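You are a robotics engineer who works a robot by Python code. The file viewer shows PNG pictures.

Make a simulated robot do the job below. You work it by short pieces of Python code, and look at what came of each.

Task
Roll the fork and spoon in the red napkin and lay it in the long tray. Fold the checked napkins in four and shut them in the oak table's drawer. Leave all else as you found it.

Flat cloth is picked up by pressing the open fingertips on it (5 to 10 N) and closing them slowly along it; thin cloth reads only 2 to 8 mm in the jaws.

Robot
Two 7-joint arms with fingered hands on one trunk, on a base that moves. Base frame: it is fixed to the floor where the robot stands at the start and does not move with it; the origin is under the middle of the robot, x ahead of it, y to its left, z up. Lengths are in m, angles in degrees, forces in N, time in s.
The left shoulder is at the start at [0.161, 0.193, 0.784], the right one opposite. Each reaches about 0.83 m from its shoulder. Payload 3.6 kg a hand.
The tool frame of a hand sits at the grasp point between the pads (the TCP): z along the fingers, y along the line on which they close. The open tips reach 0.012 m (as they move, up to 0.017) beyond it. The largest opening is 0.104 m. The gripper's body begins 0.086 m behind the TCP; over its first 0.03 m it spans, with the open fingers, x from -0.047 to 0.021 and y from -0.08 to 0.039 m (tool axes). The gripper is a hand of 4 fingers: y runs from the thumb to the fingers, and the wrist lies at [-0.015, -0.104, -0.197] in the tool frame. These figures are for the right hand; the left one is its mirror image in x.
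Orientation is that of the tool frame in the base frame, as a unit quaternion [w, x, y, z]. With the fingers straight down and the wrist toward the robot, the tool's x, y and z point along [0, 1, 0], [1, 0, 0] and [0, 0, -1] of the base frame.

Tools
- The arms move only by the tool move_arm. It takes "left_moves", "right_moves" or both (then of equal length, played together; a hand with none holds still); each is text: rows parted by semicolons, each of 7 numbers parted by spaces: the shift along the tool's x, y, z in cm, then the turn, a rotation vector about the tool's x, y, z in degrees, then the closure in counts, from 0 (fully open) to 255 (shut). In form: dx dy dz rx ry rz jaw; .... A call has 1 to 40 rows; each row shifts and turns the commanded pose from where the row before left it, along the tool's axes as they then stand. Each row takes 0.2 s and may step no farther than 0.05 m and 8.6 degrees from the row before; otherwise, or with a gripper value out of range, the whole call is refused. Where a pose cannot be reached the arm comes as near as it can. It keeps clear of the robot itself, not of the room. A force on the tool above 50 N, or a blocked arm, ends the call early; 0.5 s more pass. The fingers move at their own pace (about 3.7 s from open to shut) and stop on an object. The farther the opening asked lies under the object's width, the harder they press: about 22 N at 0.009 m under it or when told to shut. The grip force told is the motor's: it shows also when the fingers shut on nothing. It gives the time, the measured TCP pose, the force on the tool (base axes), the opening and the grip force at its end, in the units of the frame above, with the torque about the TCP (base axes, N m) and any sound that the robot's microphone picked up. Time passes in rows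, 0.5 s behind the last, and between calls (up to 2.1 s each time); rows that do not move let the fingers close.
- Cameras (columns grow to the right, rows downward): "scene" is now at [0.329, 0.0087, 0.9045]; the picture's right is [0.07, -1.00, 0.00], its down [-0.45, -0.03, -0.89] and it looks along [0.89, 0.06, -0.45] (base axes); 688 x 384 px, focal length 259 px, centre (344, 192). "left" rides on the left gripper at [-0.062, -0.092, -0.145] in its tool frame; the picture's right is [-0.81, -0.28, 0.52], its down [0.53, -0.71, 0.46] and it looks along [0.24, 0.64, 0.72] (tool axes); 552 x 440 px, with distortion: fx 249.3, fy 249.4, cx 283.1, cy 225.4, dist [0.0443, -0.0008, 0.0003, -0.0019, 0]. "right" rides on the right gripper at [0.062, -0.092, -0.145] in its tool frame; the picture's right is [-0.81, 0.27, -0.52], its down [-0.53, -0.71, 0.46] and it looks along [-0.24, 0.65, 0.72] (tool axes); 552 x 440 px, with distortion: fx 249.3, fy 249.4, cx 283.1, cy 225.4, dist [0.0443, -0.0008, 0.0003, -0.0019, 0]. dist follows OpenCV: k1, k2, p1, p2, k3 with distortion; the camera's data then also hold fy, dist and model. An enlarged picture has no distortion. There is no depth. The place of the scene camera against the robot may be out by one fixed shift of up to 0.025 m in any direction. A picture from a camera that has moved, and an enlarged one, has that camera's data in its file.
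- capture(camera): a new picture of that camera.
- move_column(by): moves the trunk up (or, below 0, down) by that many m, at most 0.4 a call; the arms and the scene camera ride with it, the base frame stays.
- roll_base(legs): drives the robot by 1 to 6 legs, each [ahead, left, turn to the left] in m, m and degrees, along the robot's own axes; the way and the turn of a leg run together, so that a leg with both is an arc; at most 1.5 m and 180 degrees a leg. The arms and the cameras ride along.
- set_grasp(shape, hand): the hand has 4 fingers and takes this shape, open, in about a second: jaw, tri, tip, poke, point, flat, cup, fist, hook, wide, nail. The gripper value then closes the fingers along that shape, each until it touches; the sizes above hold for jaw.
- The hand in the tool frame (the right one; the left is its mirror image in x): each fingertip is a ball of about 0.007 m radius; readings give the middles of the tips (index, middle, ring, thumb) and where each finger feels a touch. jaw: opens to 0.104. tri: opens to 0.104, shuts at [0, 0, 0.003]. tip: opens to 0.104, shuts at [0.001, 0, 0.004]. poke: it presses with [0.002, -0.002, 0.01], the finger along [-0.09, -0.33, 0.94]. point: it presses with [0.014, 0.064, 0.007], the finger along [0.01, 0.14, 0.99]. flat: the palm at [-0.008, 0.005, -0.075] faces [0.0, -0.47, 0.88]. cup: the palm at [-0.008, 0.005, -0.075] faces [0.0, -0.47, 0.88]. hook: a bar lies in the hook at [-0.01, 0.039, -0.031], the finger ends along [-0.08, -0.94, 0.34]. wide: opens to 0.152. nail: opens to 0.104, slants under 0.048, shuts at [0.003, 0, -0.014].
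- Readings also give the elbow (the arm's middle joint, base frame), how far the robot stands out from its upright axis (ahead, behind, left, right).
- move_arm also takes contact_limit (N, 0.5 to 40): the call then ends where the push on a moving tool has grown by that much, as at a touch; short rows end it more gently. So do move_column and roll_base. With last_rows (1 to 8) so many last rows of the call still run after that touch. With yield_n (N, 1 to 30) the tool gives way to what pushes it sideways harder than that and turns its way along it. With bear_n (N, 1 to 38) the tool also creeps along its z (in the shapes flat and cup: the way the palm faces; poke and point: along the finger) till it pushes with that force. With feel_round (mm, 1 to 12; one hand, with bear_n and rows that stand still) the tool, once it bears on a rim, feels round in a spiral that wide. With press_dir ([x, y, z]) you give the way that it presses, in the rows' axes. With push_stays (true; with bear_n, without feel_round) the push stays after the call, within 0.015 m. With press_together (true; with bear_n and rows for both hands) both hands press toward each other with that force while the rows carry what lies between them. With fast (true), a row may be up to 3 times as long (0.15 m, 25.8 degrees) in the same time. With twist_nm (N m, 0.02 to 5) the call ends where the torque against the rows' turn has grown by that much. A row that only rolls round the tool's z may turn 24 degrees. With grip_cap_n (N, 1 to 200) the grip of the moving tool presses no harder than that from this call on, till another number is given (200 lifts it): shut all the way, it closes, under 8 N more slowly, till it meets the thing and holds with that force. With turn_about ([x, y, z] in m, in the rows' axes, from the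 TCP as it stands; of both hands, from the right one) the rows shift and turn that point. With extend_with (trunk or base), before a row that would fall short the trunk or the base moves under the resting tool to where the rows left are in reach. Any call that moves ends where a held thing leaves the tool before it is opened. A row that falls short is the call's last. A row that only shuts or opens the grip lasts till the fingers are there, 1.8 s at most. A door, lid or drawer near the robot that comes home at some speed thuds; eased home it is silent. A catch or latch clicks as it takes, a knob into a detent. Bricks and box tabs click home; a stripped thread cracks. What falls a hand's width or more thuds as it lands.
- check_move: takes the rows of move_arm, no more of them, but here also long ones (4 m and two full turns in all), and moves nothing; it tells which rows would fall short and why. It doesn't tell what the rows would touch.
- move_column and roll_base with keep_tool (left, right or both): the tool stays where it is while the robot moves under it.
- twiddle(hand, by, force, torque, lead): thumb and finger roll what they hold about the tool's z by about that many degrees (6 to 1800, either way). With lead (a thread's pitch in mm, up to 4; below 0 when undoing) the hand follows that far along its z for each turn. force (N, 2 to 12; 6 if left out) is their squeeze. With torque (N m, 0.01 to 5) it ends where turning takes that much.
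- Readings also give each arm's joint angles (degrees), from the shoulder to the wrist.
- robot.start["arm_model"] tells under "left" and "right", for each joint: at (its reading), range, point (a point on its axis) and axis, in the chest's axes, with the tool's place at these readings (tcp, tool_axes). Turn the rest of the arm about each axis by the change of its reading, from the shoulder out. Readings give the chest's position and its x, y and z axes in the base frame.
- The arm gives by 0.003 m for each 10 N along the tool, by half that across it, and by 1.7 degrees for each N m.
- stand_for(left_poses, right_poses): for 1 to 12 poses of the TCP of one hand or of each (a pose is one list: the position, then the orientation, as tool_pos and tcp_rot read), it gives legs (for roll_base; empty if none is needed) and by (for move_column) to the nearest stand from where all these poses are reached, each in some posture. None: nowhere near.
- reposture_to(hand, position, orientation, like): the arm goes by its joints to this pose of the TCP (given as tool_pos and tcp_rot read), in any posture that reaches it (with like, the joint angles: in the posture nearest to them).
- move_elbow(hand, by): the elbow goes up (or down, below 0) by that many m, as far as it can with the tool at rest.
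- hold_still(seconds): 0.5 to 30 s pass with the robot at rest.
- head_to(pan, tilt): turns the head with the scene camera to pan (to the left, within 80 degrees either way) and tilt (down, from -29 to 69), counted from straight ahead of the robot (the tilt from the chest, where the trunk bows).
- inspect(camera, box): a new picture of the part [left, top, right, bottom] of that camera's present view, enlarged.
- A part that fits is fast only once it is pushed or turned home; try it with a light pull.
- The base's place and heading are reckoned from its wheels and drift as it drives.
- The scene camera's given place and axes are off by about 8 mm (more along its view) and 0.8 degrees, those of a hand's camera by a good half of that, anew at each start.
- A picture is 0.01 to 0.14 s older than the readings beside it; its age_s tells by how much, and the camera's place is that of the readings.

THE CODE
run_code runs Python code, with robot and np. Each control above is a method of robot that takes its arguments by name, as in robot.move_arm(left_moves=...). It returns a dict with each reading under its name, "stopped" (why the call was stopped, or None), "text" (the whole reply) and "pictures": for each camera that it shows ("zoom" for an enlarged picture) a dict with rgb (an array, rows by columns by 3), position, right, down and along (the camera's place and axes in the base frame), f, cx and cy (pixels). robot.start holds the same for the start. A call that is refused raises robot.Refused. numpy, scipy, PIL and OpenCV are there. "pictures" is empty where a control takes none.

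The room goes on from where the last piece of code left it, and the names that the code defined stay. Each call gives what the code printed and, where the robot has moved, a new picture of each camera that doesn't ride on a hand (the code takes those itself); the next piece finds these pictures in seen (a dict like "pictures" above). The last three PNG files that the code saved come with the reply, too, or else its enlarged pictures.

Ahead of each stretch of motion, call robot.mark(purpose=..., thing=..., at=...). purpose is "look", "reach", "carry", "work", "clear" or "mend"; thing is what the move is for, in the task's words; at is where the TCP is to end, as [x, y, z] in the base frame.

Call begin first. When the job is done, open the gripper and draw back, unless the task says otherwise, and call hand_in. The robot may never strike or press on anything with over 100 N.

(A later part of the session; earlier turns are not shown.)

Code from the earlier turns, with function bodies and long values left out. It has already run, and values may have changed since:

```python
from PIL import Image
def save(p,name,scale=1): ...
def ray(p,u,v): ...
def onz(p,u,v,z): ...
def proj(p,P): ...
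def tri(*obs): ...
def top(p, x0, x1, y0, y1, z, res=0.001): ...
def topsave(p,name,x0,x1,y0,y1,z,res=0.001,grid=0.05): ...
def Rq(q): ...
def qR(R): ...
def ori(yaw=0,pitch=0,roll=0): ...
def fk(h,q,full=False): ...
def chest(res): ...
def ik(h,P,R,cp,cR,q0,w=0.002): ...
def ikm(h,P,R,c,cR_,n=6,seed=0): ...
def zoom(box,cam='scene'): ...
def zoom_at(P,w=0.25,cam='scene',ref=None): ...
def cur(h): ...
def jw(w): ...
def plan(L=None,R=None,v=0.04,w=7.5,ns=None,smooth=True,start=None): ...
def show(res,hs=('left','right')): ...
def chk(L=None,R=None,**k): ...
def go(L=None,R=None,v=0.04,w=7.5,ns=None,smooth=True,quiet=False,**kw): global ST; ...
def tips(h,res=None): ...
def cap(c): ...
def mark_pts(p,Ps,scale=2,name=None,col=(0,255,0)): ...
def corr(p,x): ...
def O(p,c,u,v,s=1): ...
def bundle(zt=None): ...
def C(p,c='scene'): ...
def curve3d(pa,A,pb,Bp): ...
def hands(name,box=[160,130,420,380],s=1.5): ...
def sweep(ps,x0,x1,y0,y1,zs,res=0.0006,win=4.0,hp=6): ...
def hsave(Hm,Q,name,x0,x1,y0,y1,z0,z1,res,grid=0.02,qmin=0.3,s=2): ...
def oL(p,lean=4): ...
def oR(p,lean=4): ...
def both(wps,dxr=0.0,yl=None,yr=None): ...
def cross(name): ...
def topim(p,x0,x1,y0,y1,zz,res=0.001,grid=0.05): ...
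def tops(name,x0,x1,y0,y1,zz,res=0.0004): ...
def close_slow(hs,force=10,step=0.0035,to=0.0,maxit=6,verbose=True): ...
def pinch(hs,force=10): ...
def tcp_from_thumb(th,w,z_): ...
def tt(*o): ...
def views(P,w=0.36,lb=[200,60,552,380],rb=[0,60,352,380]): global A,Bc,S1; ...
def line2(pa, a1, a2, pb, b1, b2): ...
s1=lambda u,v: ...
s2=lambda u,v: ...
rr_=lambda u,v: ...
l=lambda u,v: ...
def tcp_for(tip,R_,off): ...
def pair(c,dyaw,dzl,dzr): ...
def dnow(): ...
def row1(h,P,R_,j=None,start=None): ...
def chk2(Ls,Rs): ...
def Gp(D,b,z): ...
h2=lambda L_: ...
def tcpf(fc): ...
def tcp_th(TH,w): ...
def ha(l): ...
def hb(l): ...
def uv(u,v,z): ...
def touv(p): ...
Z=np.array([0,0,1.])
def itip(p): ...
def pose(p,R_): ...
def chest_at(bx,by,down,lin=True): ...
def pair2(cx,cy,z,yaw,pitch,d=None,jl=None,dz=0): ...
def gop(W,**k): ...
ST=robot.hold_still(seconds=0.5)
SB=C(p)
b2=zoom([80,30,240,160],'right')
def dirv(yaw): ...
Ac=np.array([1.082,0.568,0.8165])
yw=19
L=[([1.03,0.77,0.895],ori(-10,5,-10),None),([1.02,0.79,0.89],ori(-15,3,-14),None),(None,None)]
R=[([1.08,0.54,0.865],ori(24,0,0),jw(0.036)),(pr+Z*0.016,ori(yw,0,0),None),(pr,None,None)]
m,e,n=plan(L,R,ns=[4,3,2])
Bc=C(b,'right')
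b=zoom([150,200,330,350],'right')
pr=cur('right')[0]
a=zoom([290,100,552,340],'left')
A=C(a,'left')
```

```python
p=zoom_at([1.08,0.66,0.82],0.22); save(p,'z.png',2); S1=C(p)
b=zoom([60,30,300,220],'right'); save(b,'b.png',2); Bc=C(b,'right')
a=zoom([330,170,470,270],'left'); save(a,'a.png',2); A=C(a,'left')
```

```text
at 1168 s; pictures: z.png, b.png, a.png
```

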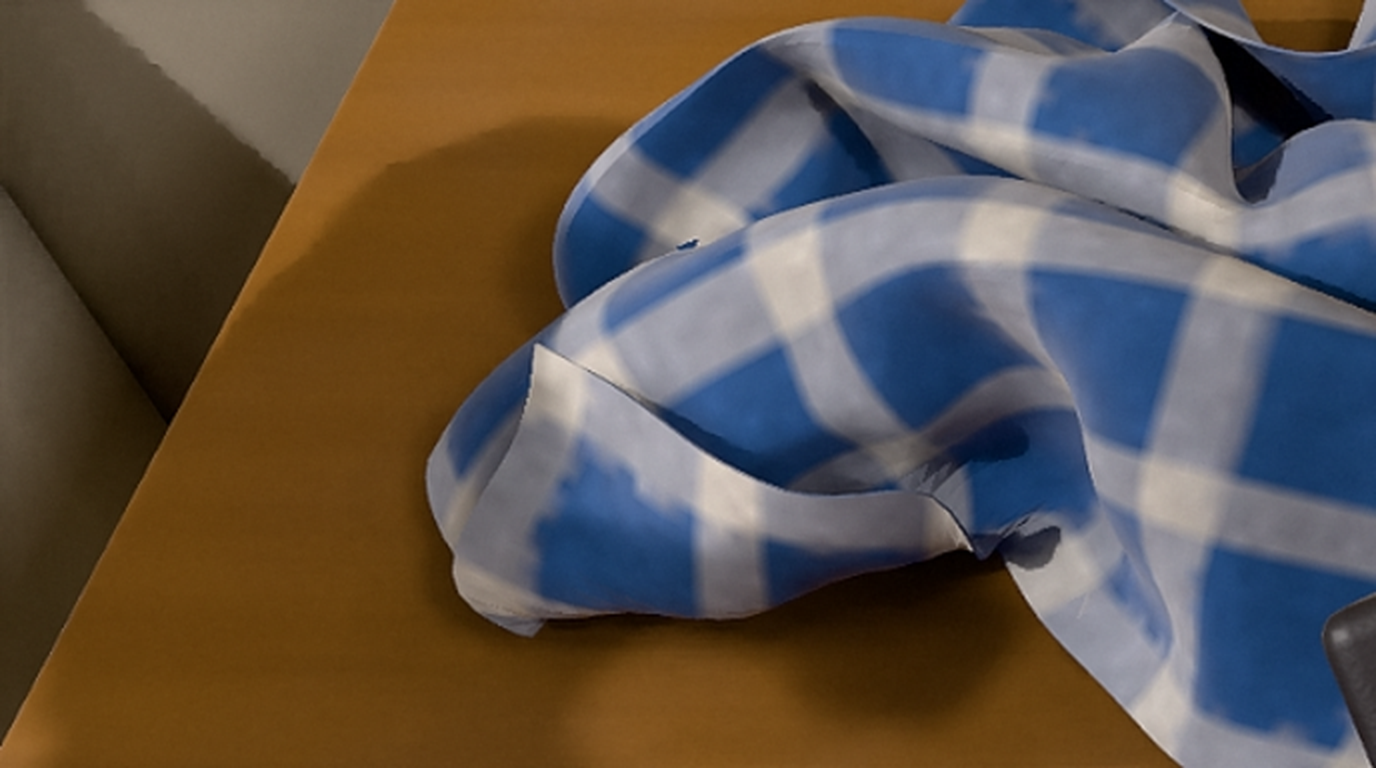

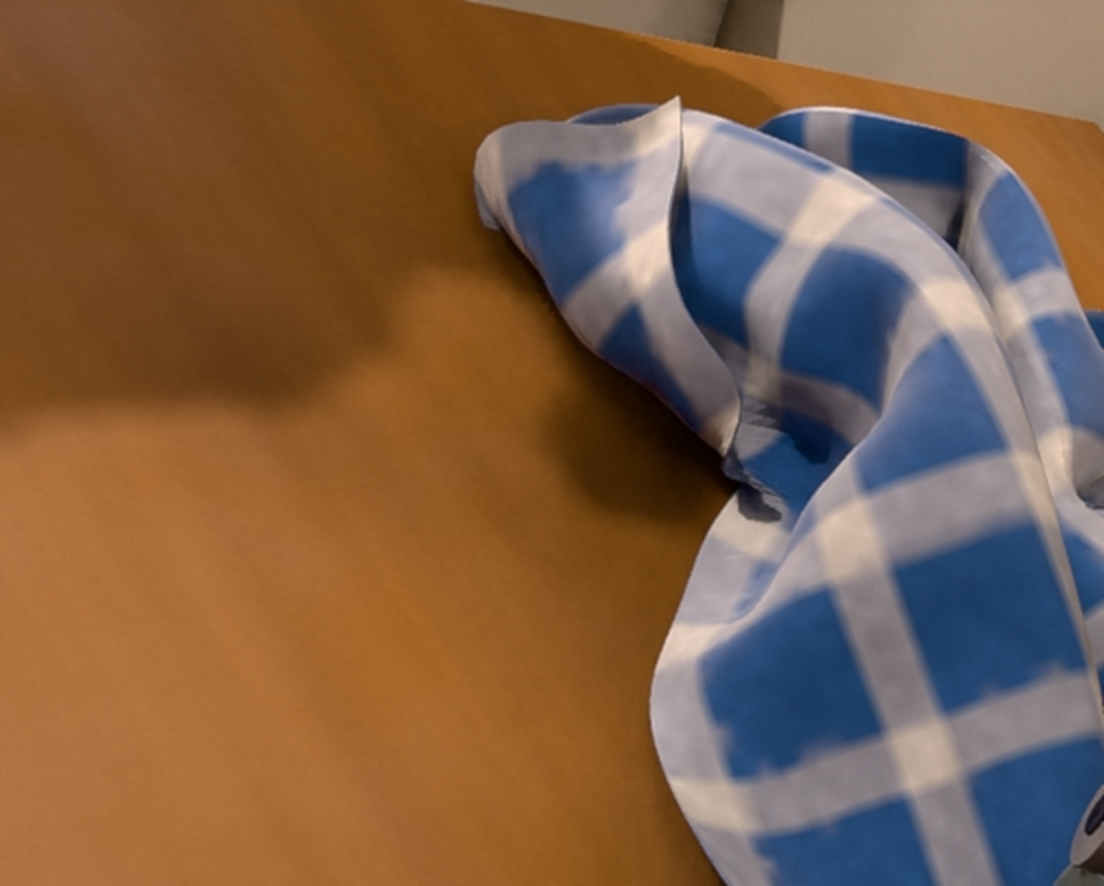

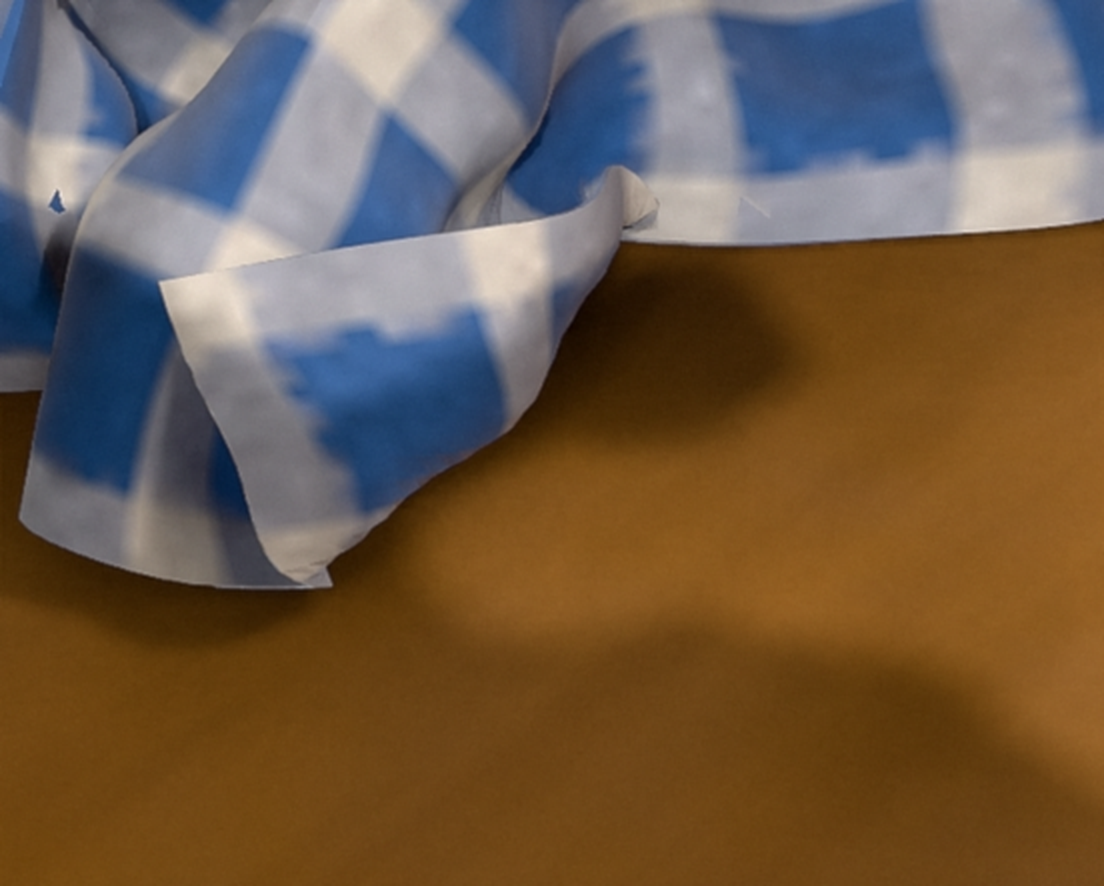

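```python
def T3(s=None,a=None,b=None,sc=(2,2,2)):
    o=[(P_,q[0]/k,q[1]/k) for P_,q,k in zip((S1,A,Bc),(s,a,b),sc) if q is not None]
    return tt(*o)
print('tip',T3((536,344),(160,282),(679,96)))
print('hem band1',T3((730,472),(500,228),(668,255)))
print('side band1',T3((470,580),(305,545),(490,150)))
print('band1 bottom',T3((730,612),(520,400),(585,330)))
print('behind cross a',T3((592,355),(255,255),(690,130)))
print('behind cross b',T3((795,280),(385,40),(828,205)))
print('hem kink',T3((975,550),(640,205),(730,465)))
print('left fold end',T3((428,470),(22,520),None))
```

```text
tip ([1.0747, 0.686, 0.8375], [0.0003, 0.0008, 0.0006])
hem band1 ([1.0523, 0.6496, 0.8323], [0.0009, 0.0003, 0.0008])
side band1 ([1.0426, 0.6937, 0.8169], [0.0007, 0.0012, 0.0008])
band1 bottom ([1.0436, 0.6552, 0.8093], [0.0009, 0.0002, 0.0008])
behind cross a ([1.0699, 0.6749, 0.8386], [0.0014, 0.0021, 0.0008])
behind cross b ([1.0783, 0.643, 0.848], [0.0009, 0.0019, 0.0012])
hem kink ([1.0563, 0.6192, 0.8094], [0.0007, 0.0003, 0.0005])
left fold end ([1.0748, 0.7147, 0.8091], [0.0013, 0.0013])
at 1168 s; pictures: none, as the robot has not moved
```

```python
robot.mark(purpose='work',thing='blue checked napkin (draw it out)',at=[0.945,0.435,0.86])
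go(R=[([0.945,0.435,0.858],ori(36,0,0),None)],ns=[6])
p=zoom_at([1.04,0.63,0.82],0.26); save(p,'z.png',2); S1=C(p)
b=zoom([60,30,300,220],'right'); save(b,'b.png',2); Bc=C(b,'right')
a=zoom([330,140,552,320],'left'); save(a,'a.png',2); A=C(a,'left')
```

```text
t 1169.4 stopped: None
right [0.9461, 0.4354, 0.8579] ypr [36.   0.2  0.1] F [0.2, -0.5, -0.3] w 0.0048 g 19.7 q [100, 28, -93, 114, 40, -65, 60]
  > right joints allow a turn about the tool's z of: [130.0, -200.0]
  > stops so far: 1, the hardest at 62 N
at 1171 s; pictures: scene, z.png, b.png, a.png
```

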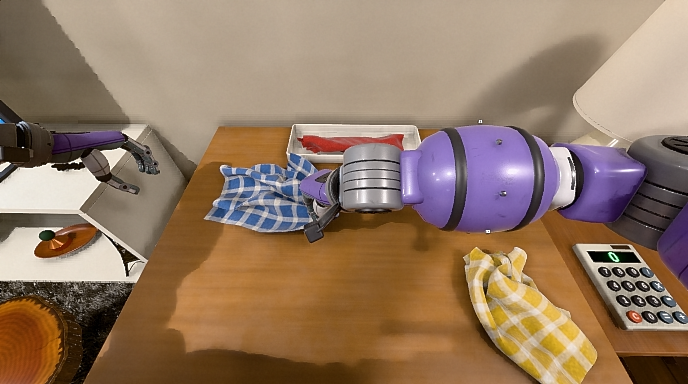

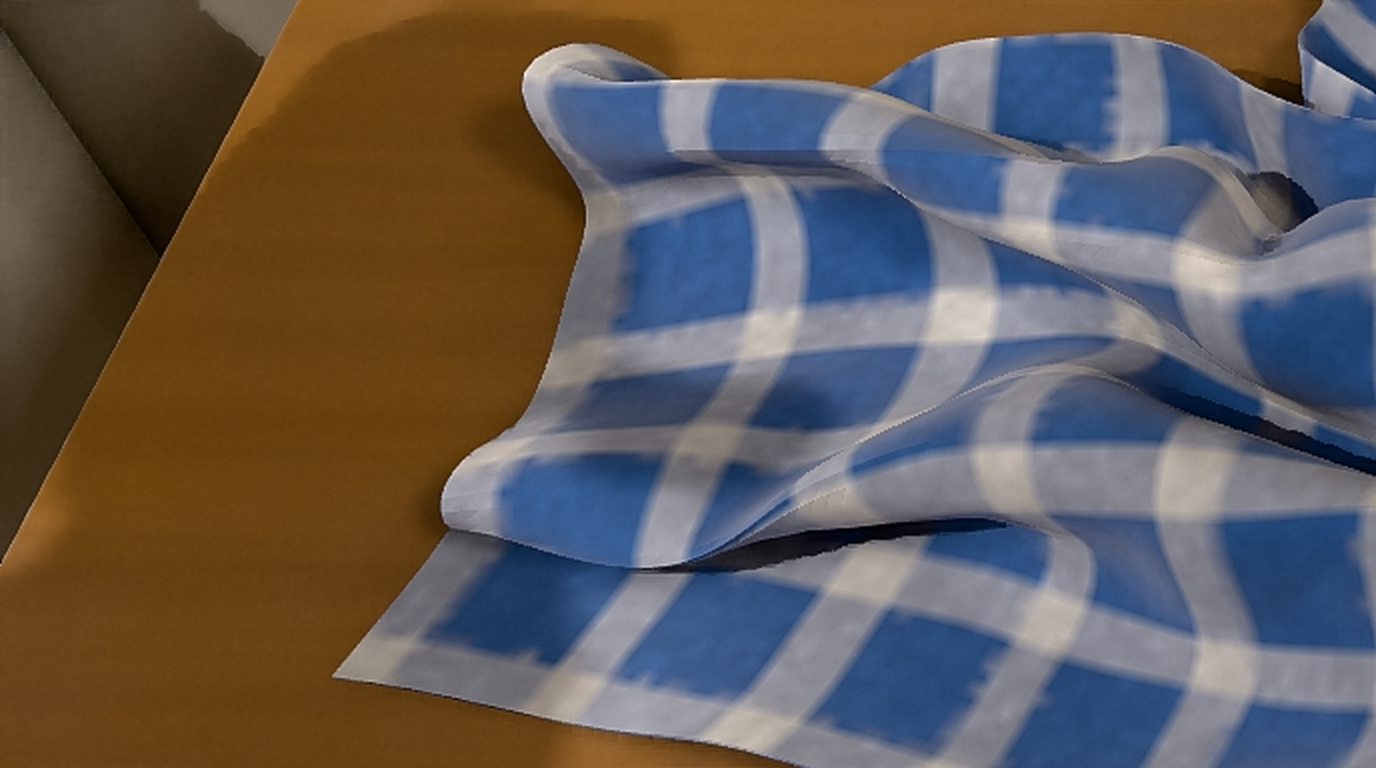

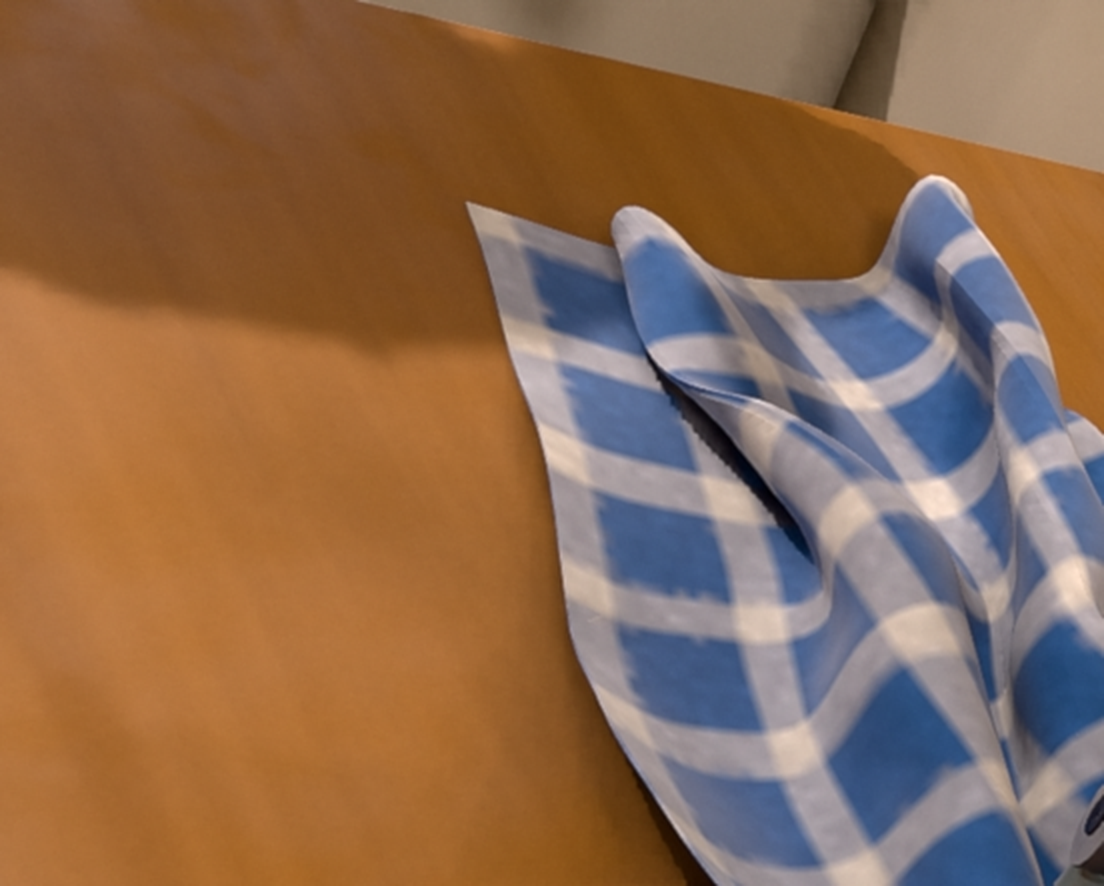

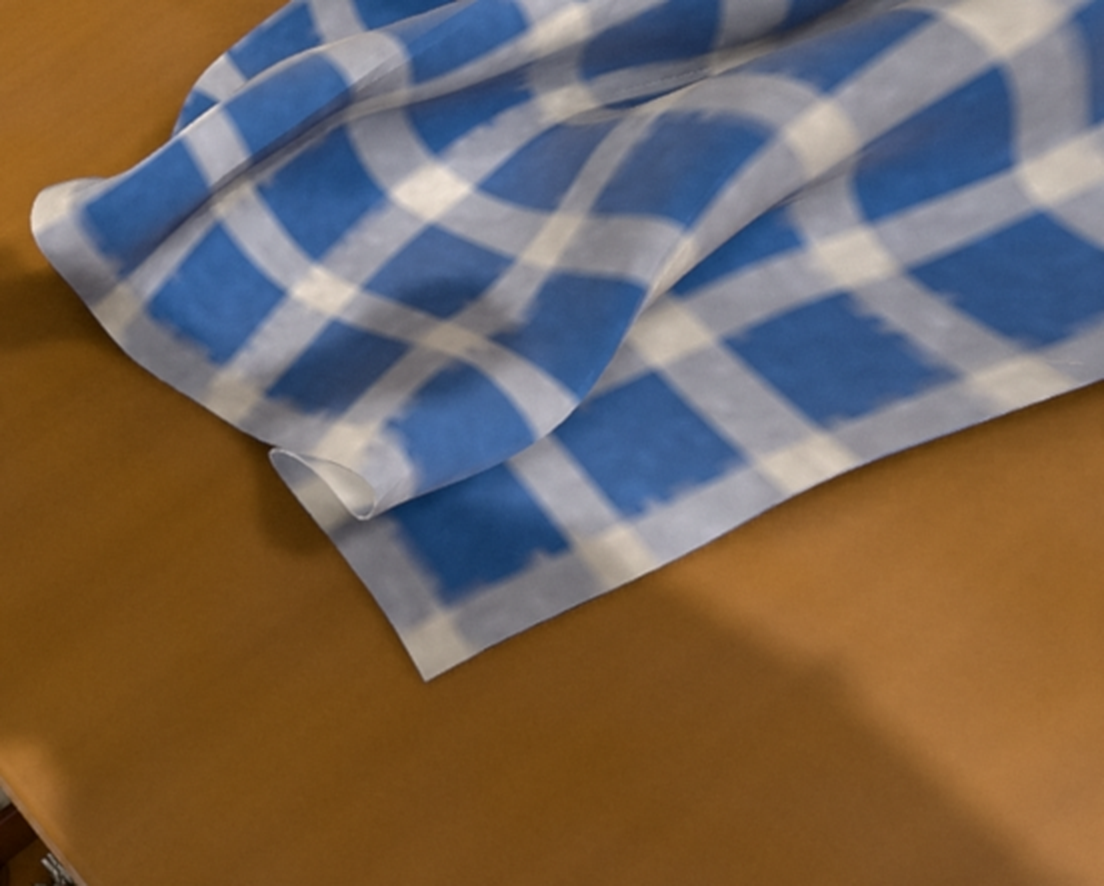

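```python
print('tip',T3((333,676),(427,681),(468,202)))
print('hem band1',T3((545,715),(628,578),(508,345)))
print('hem band3',T3(None,(1020,408),(565,600)))
print('pleat end',T3((445,520),(365,518),(615,225)))
print('pleat band1',T3((662,568),(560,425),(655,358)))
print('side',onz(A,272/2,452/2,0.803))
```

```text
tip ([0.9861, 0.6959, 0.8007], [0.0001, 0.0006, 0.0005])
hem band1 ([0.9784, 0.6536, 0.7983], [0.0015, 0.0005, 0.0013])
hem band3 ([0.9582, 0.579, 0.7984], [0.0001, 0.0001])
pleat end ([1.015, 0.681, 0.81], [0.0004, 0.0011, 0.0006])
pleat band1 ([1.0058, 0.6383, 0.8078], [0.0004, 0.0006, 0.0005])
side [1.0418 0.6789 0.803 ]
at 1171 s; pictures: none, as the robot has not moved
```

```python
robot.mark(purpose='reach',thing='blue checked napkin (left corner)',at=[0.955,0.66,0.86])
L=[([0.965,0.70,0.868],ori(-55,0,0),jw(0.036))]
R=[([0.885,0.41,0.845],ori(42,0,0),None)]
m,e,n=plan(L,R,ns=[8]); print(robot.check_move(**m)['text'][:100])
go(L,R,ns=[8])
p=zoom_at([0.99,0.6,0.81],0.3); save(p,'z.png',2); S1=C(p)
b=zoom([60,30,300,220],'right'); save(b,'b.png',2); Bc=C(b,'right')
a=zoom([250,170,470,350],'left'); save(a,'a.png',2); A=C(a,'left')
```

```text
every row is in reach
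left fingertips at the last pose, as now bent (base frame): [[0.975, 0.676, 0.
t 1172.8 stopped: None
left [0.9648, 0.6999, 0.8679] ypr [-55.    0.3   0.1] F [0.3, 0.7, 0.3] w 0.0336 g 0.0 q [45, 54, -7, 99, 81, -78, -42]
right [0.8846, 0.4093, 0.8457] ypr [42.2 -0.4  0.4] F [0.0, -0.5, -0.5] w 0.0048 g 20.0 q [98, 35, -96, 127, 36, -64, 60]
  > left joints allow a turn about the tool's z of: [150.0, -110.0]
  > right joints allow a turn about the tool's z of: [110.0, -220.0]
  > stops so far: 1, the hardest at 62 N
at 1174 s; pictures: scene, z.png, b.png, a.png
```

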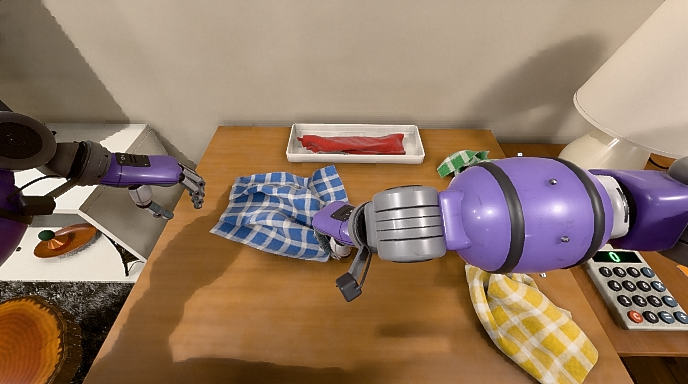

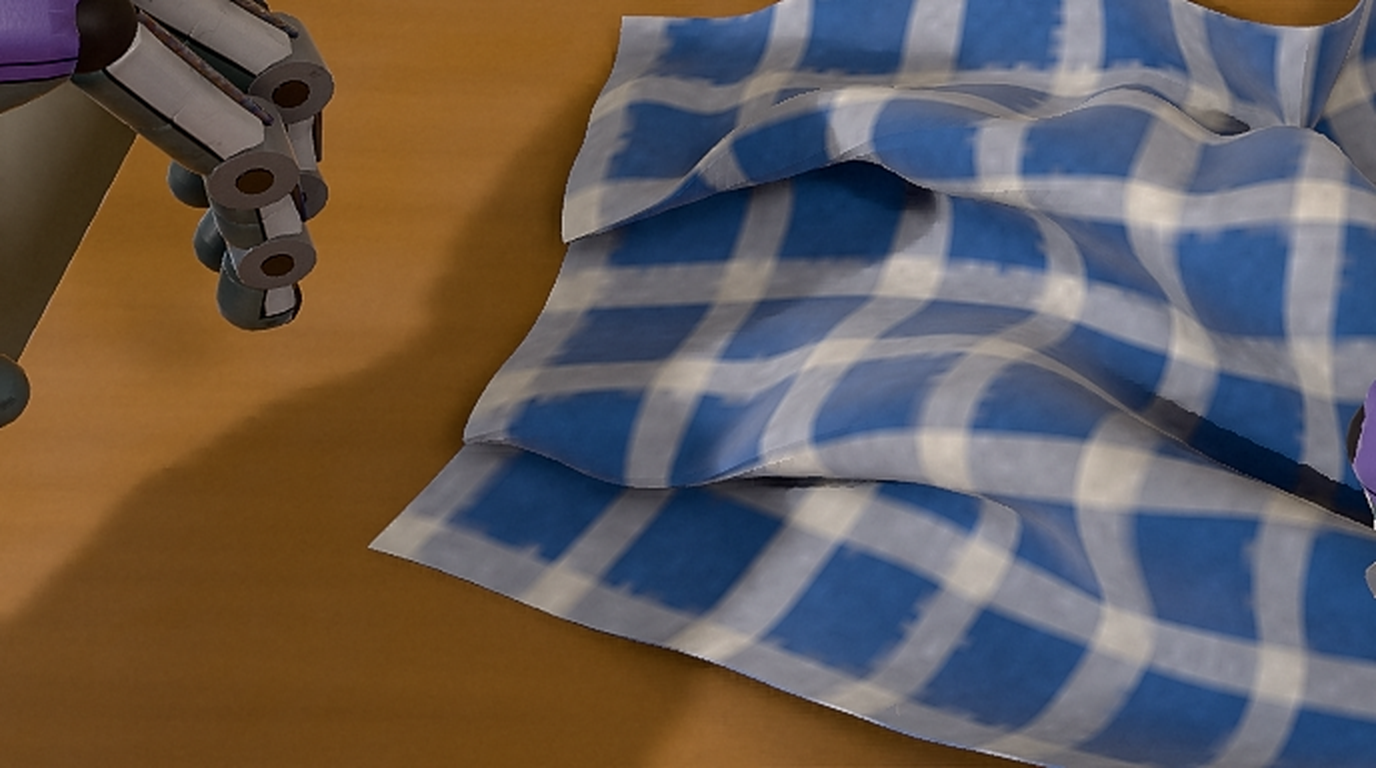

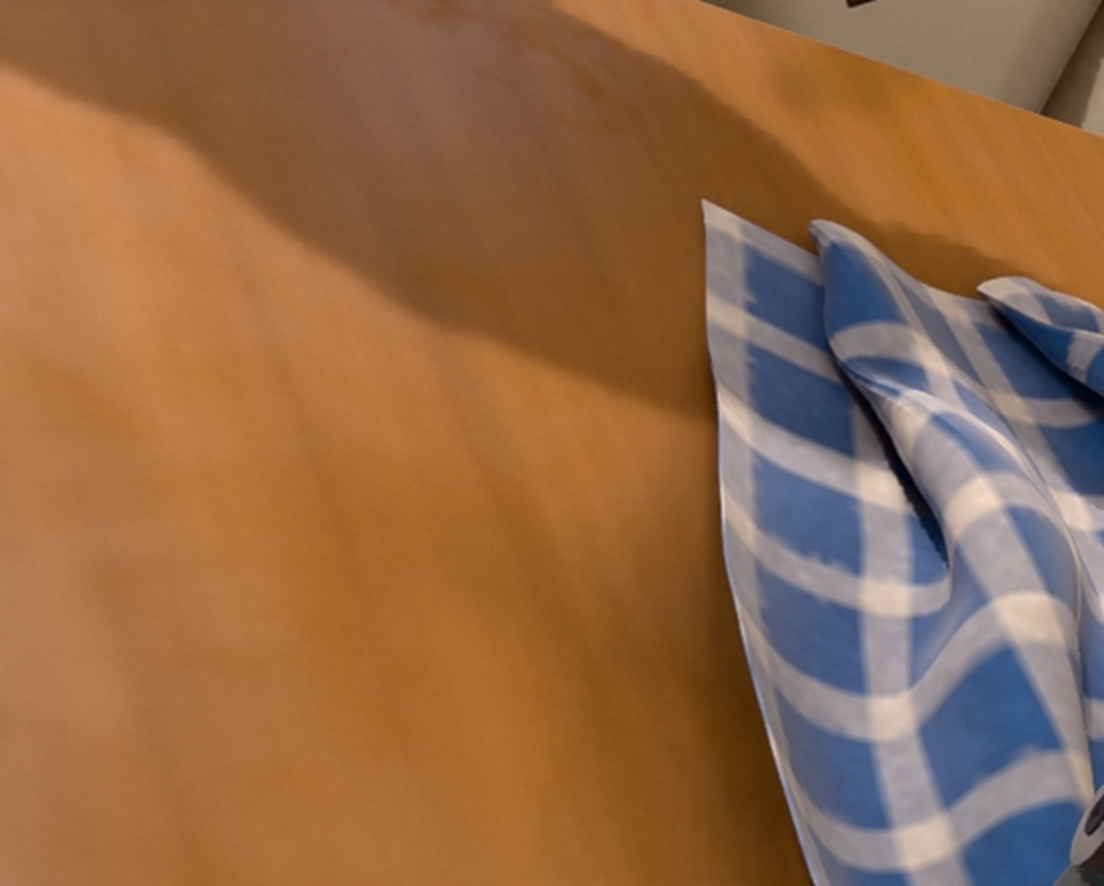

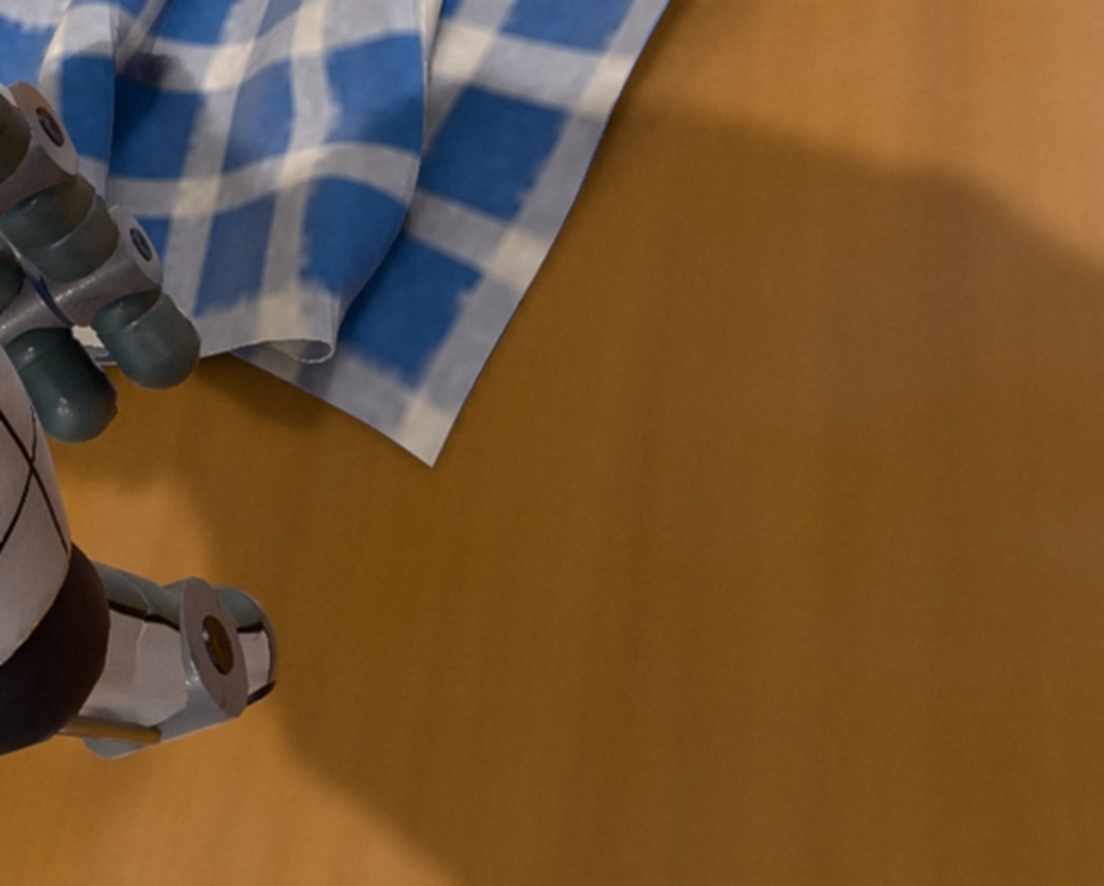

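```python
Bt=np.array(T3((369,547),(432,466),(703,200))[0]); h1=onz(A,548/2,255/2,0.803); h2_=onz(A,632/2,85/2,0.803); Bt=onz(A,432/2,466/2,0.803); print(Bt,h1,h2_,onz(A,415/2,190/2,0.81))
hy=np.degrees(np.arctan2(*(h2_-Bt)[[1,0]])); print(hy)
yw=hy+14
pl=Bt+dirv(hy)*0.005+dirv(hy+90)*0.0045+dirv(yw)*0.0245; pl[2]=0.8165
robot.mark(purpose='reach',thing='blue checked napkin (left corner)',at=pl.tolist())
L=[(pl+Z*0.018,ori(yw,0,0),jw(0.035)),(pl,None,None)]
m,e,n=plan(L,None,ns=[6,2]); print(robot.check_move(**m)['text'][:100])
go(L,None,ns=[6,2])
a=zoom([200,180,420,360],'left'); save(a,'a.png',1.6); A=C(a,'left')
p=zoom_at(pl,0.2); save(p,'z.png',1.6); S1=C(p)
```

```text
[0.9527 0.6729 0.803 ] [0.9362 0.6291 0.803 ] [0.924  0.5913 0.803 ] [0.9632 0.6163 0.81  ]
-109.35101838251339
every row is in reach
left fingertips at the last pose, as now bent (base frame): [[0.945, 0.618, 0.
t 1176.0 stopped: None
left [0.9533, 0.6419, 0.8164] ypr [-95.5   0.3  -0.1] F [0.7, 0.6, 0.4] w 0.0336 g 0.0 q [58, 44, -23, 85, 86, -94, -78]
  > left joints allow a turn about the tool's z of: [120.0, -220.0]
  > stops so far: 1, the hardest at 62 N
at 1176 s; pictures: scene, a.png, z.png
```

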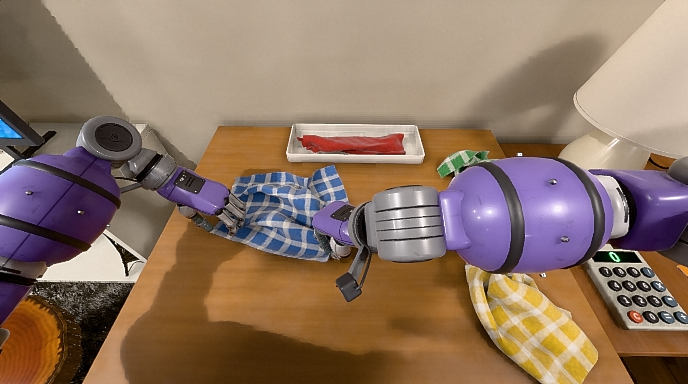

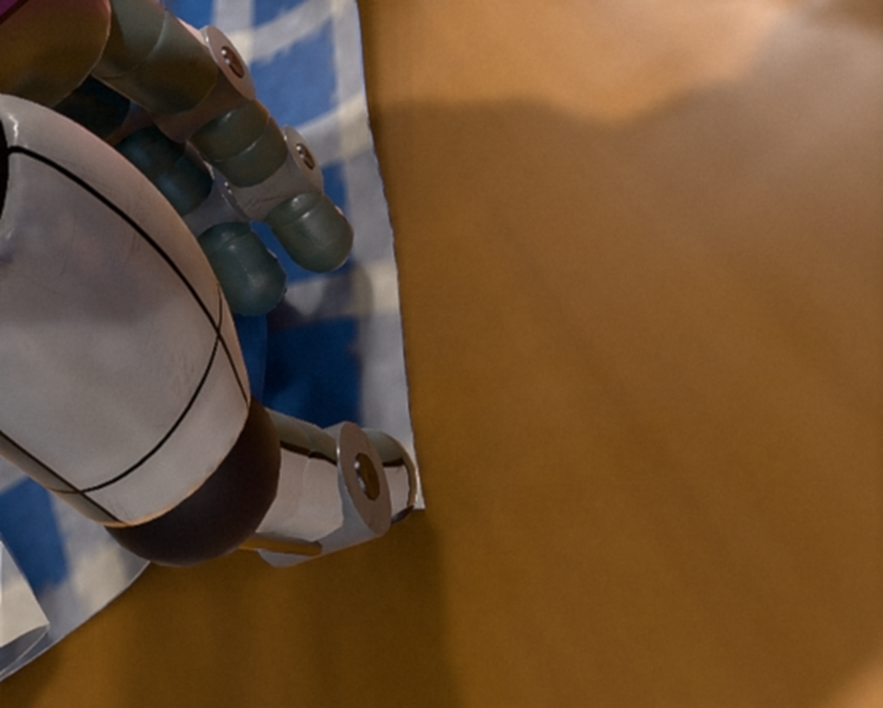

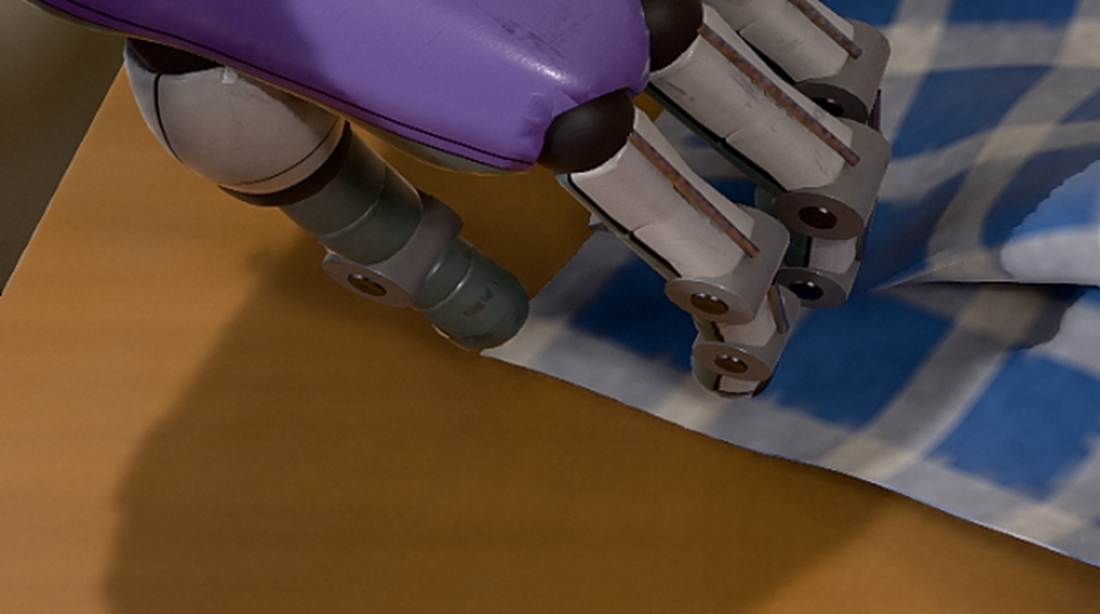

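```python
robot.mark(purpose='work',thing='blue checked napkin (pinch the left corner)',at=pl.tolist())
go([(cur('left')[0]+[-0.004,0.001,0],ori(-99,0,0),None)],[(cur('right')[0]+[0.005,0.018,-0.012],None,None)],ns=[2],quiet=True)
pinch(['left'],7)
a=zoom([200,180,420,360],'left'); save(a,'a.png',1.6); A=C(a,'left')
p=zoom_at(pl,0.2); save(p,'z.png',1.6); S1=C(p)
```

```text
t 1182.3 stopped: None
left [0.9501, 0.6433, 0.8114] ypr [-98.7  -0.1   0.1] F [2.1, -0.4, 8.0] w 0.0029 g 21.8 q [58, 44, -24, 84, 86, -95, -81]
  > left_mean force: [-0.09, -0.23, 6.58]
  > right_mean force: [-0.05, -0.71, -0.29]
  > left joints allow a turn about the tool's z of: [120.0, -220.0]
  > stops so far: 1, the hardest at 62 N
[[-0.0039, 0.0079, 0.0024], [0.0113, 0.0084, 0.0033], [0.028, 0.0052, 0.0008], [0.0001, -0.0032, 0.001]]
at 1183 s; pictures: scene, a.png, z.png
```

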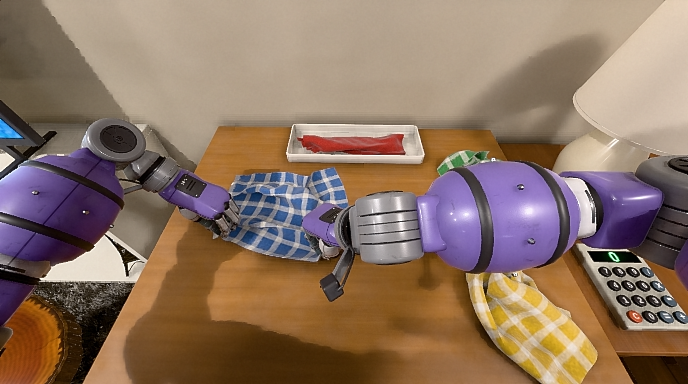

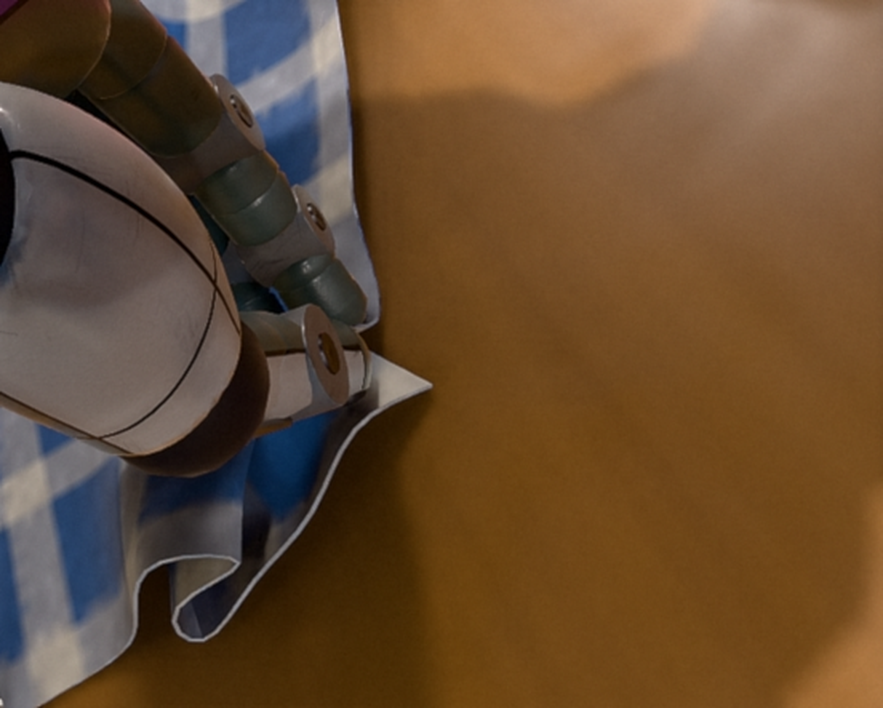

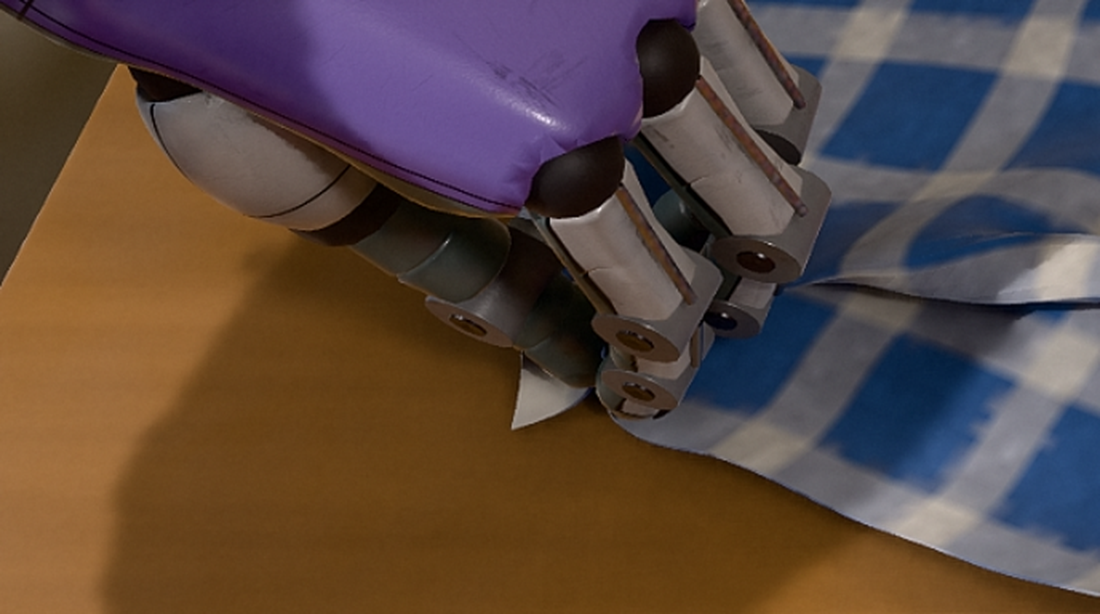

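```python
pl=cur('left')[0]; pr=cur('right')[0]; print(dnow())
robot.mark(purpose='carry',thing='blue checked napkin (lift it to hang flat)',at=[1.08,0.45,1.11])
L=[(pl+Z*0.012,None,255),([0.985,0.655,0.90],ori(-92,8,0),None),([1.07,0.668,1.02],ori(-78,22,0),None)]
R=[(pr+Z*0.004,None,255),([0.945,0.437,0.90],ori(42,8,0),None),([1.07,0.446,1.02],ori(45,22,0),None)]
m,e,n=plan(L,R,ns=[4,4,6]); print(robot.check_move(**m)['text'][:300])
go(L,R,ns=[4,4,6],grip_cap_n=20)
if not ST['stopped']:
    ST=robot.move_column(by=0.09); show(ST); print(ST['chest position'])
p=zoom_at([1.07,0.56,0.96],0.62); save(p,'z.png',2); S1=C(p)
```

```text
0.22483694091496612
every row is in reach
left fingertips at the last pose, as now bent (base frame): [[1.066, 0.657, 1.017], [1.082, 0.661, 1.016], [1.097, 0.669, 1.018], [1.068, 0.669, 1.014]]
right fingertips at the last pose, as now bent (base frame): [[1.074, 0.458, 1.02], [1.084, 0.444, 1.019], [1.094, 0.43, 1.02
t 1186.4 stopped: None
left [1.0695, 0.667, 1.0161] ypr [-77.9  21.6  -0.1] F [0.7, 0.6, 0.4] w 0.0018 g 20.2 q [88, 38, -16, 56, 96, -101, -69]
right [1.0712, 0.4464, 1.0197] ypr [44.7 21.9  0.2] F [0.3, -0.8, -0.1] w 0.0045 g 20.1 q [113, 32, -86, 102, 53, -41, 40]
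  > left joints allow a turn about the tool's z of: [20.0, -230.0]
  > right joints allow a turn about the tool's z of: [170.0, -10.0]
  > stops so far: 1, the hardest at 62 N
t 1188.1 stopped: None
left [1.07, 0.6668, 1.1044] ypr [-78.   21.8  -0.3] F [0.4, 0.4, 0.6] w 0.0018 g 20.1 q [85, 29, -6, 36, 78, -106, -80]
right [1.0713, 0.447, 1.1068] ypr [44.8 21.7  0.4] F [0.1, -0.6, 0.5] w 0.0045 g 20.0 q [82, 23, -59, 92, 52, -53, 17]
  > stops so far: 1, the hardest at 62 N
[0.5016, 0.3877, 1.2772]
at 1188 s; pictures: scene, z.png
```

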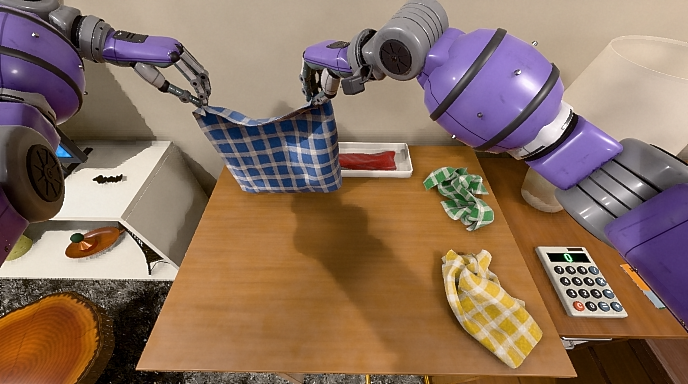

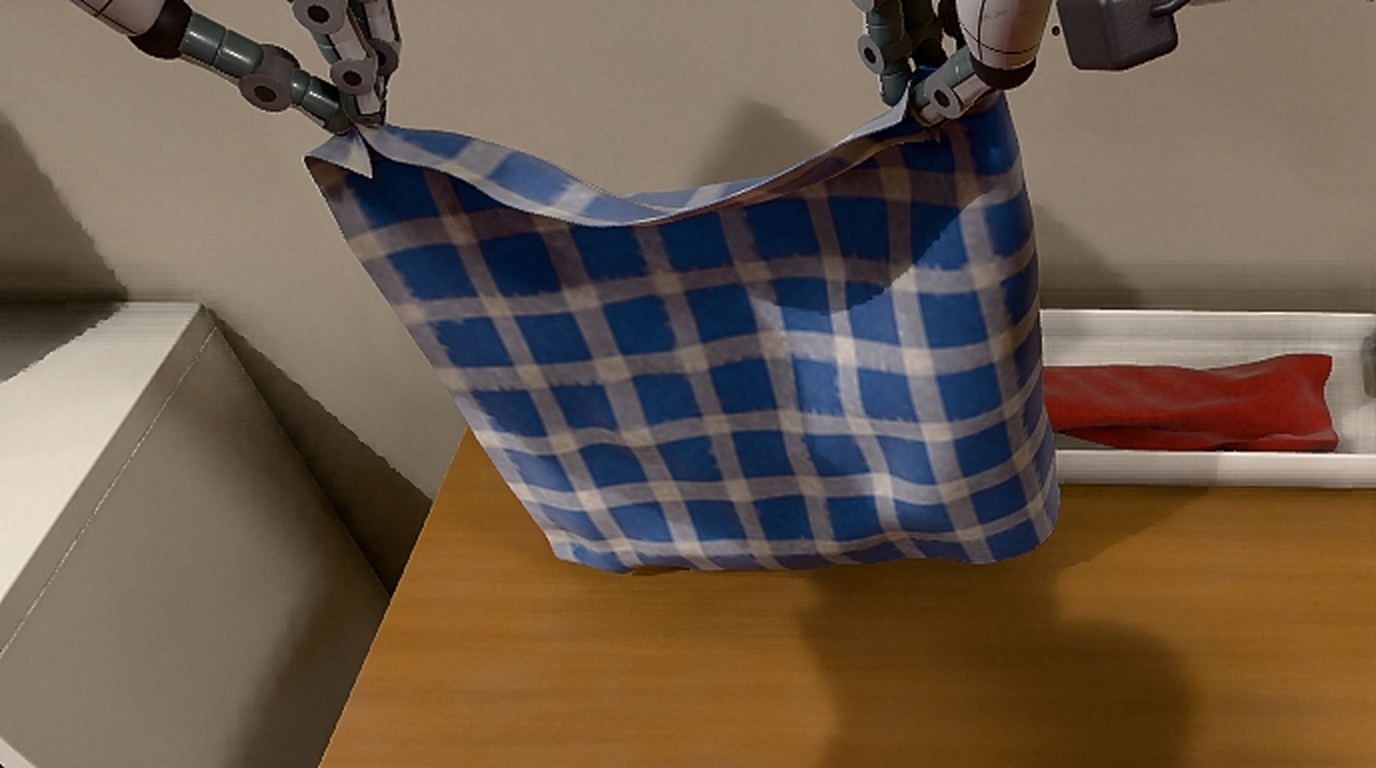

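```python
L=[([1.07,0.675,1.125],ori(-58,22,0),None),(None,None)]; R=[([1.07,0.427,1.125],ori(45,18,0),None),(None,None)]
go(L,R,ns=[4,2])
p=zoom_at([1.07,0.55,0.98],0.62); save(p,'z.png',2); S1=C(p)
a=cap('left'); b=cap('right'); A=C(a,'left'); Bc=C(b,'right')
im=Image.fromarray(np.hstack([a['rgb'],b['rgb']]).astype('uint8')); im.resize((int(im.width*1.5),int(im.height*1.5)),Image.LANCZOS).save('h.png')
```

```text
t 1191.6 stopped: None
left [1.0691, 0.6734, 1.1272] ypr [-57.9  22.1   0. ] F [0.9, -2.2, 0.2] w 0.0017 g 20.2 q [69, 32, 2, 67, 76, -95, -54]
right [1.0695, 0.4273, 1.1268] ypr [45.  18.2 -0.3] F [0.4, 1.8, -0.7] w 0.0043 g 19.7 q [86, 25, -58, 92, 57, -58, 15]
  > left_mean force: [0.53, -2.33, 0.18]
  > right_mean force: [0.43, 1.85, -0.83]
  > left joints allow a turn about the tool's z of: [40.0, -120.0]
  > right joints allow a turn about the tool's z of: [150.0, -90.0]
  > stops so far: 1, the hardest at 62 N
at 1192 s; pictures: scene, z.png, h.png
```

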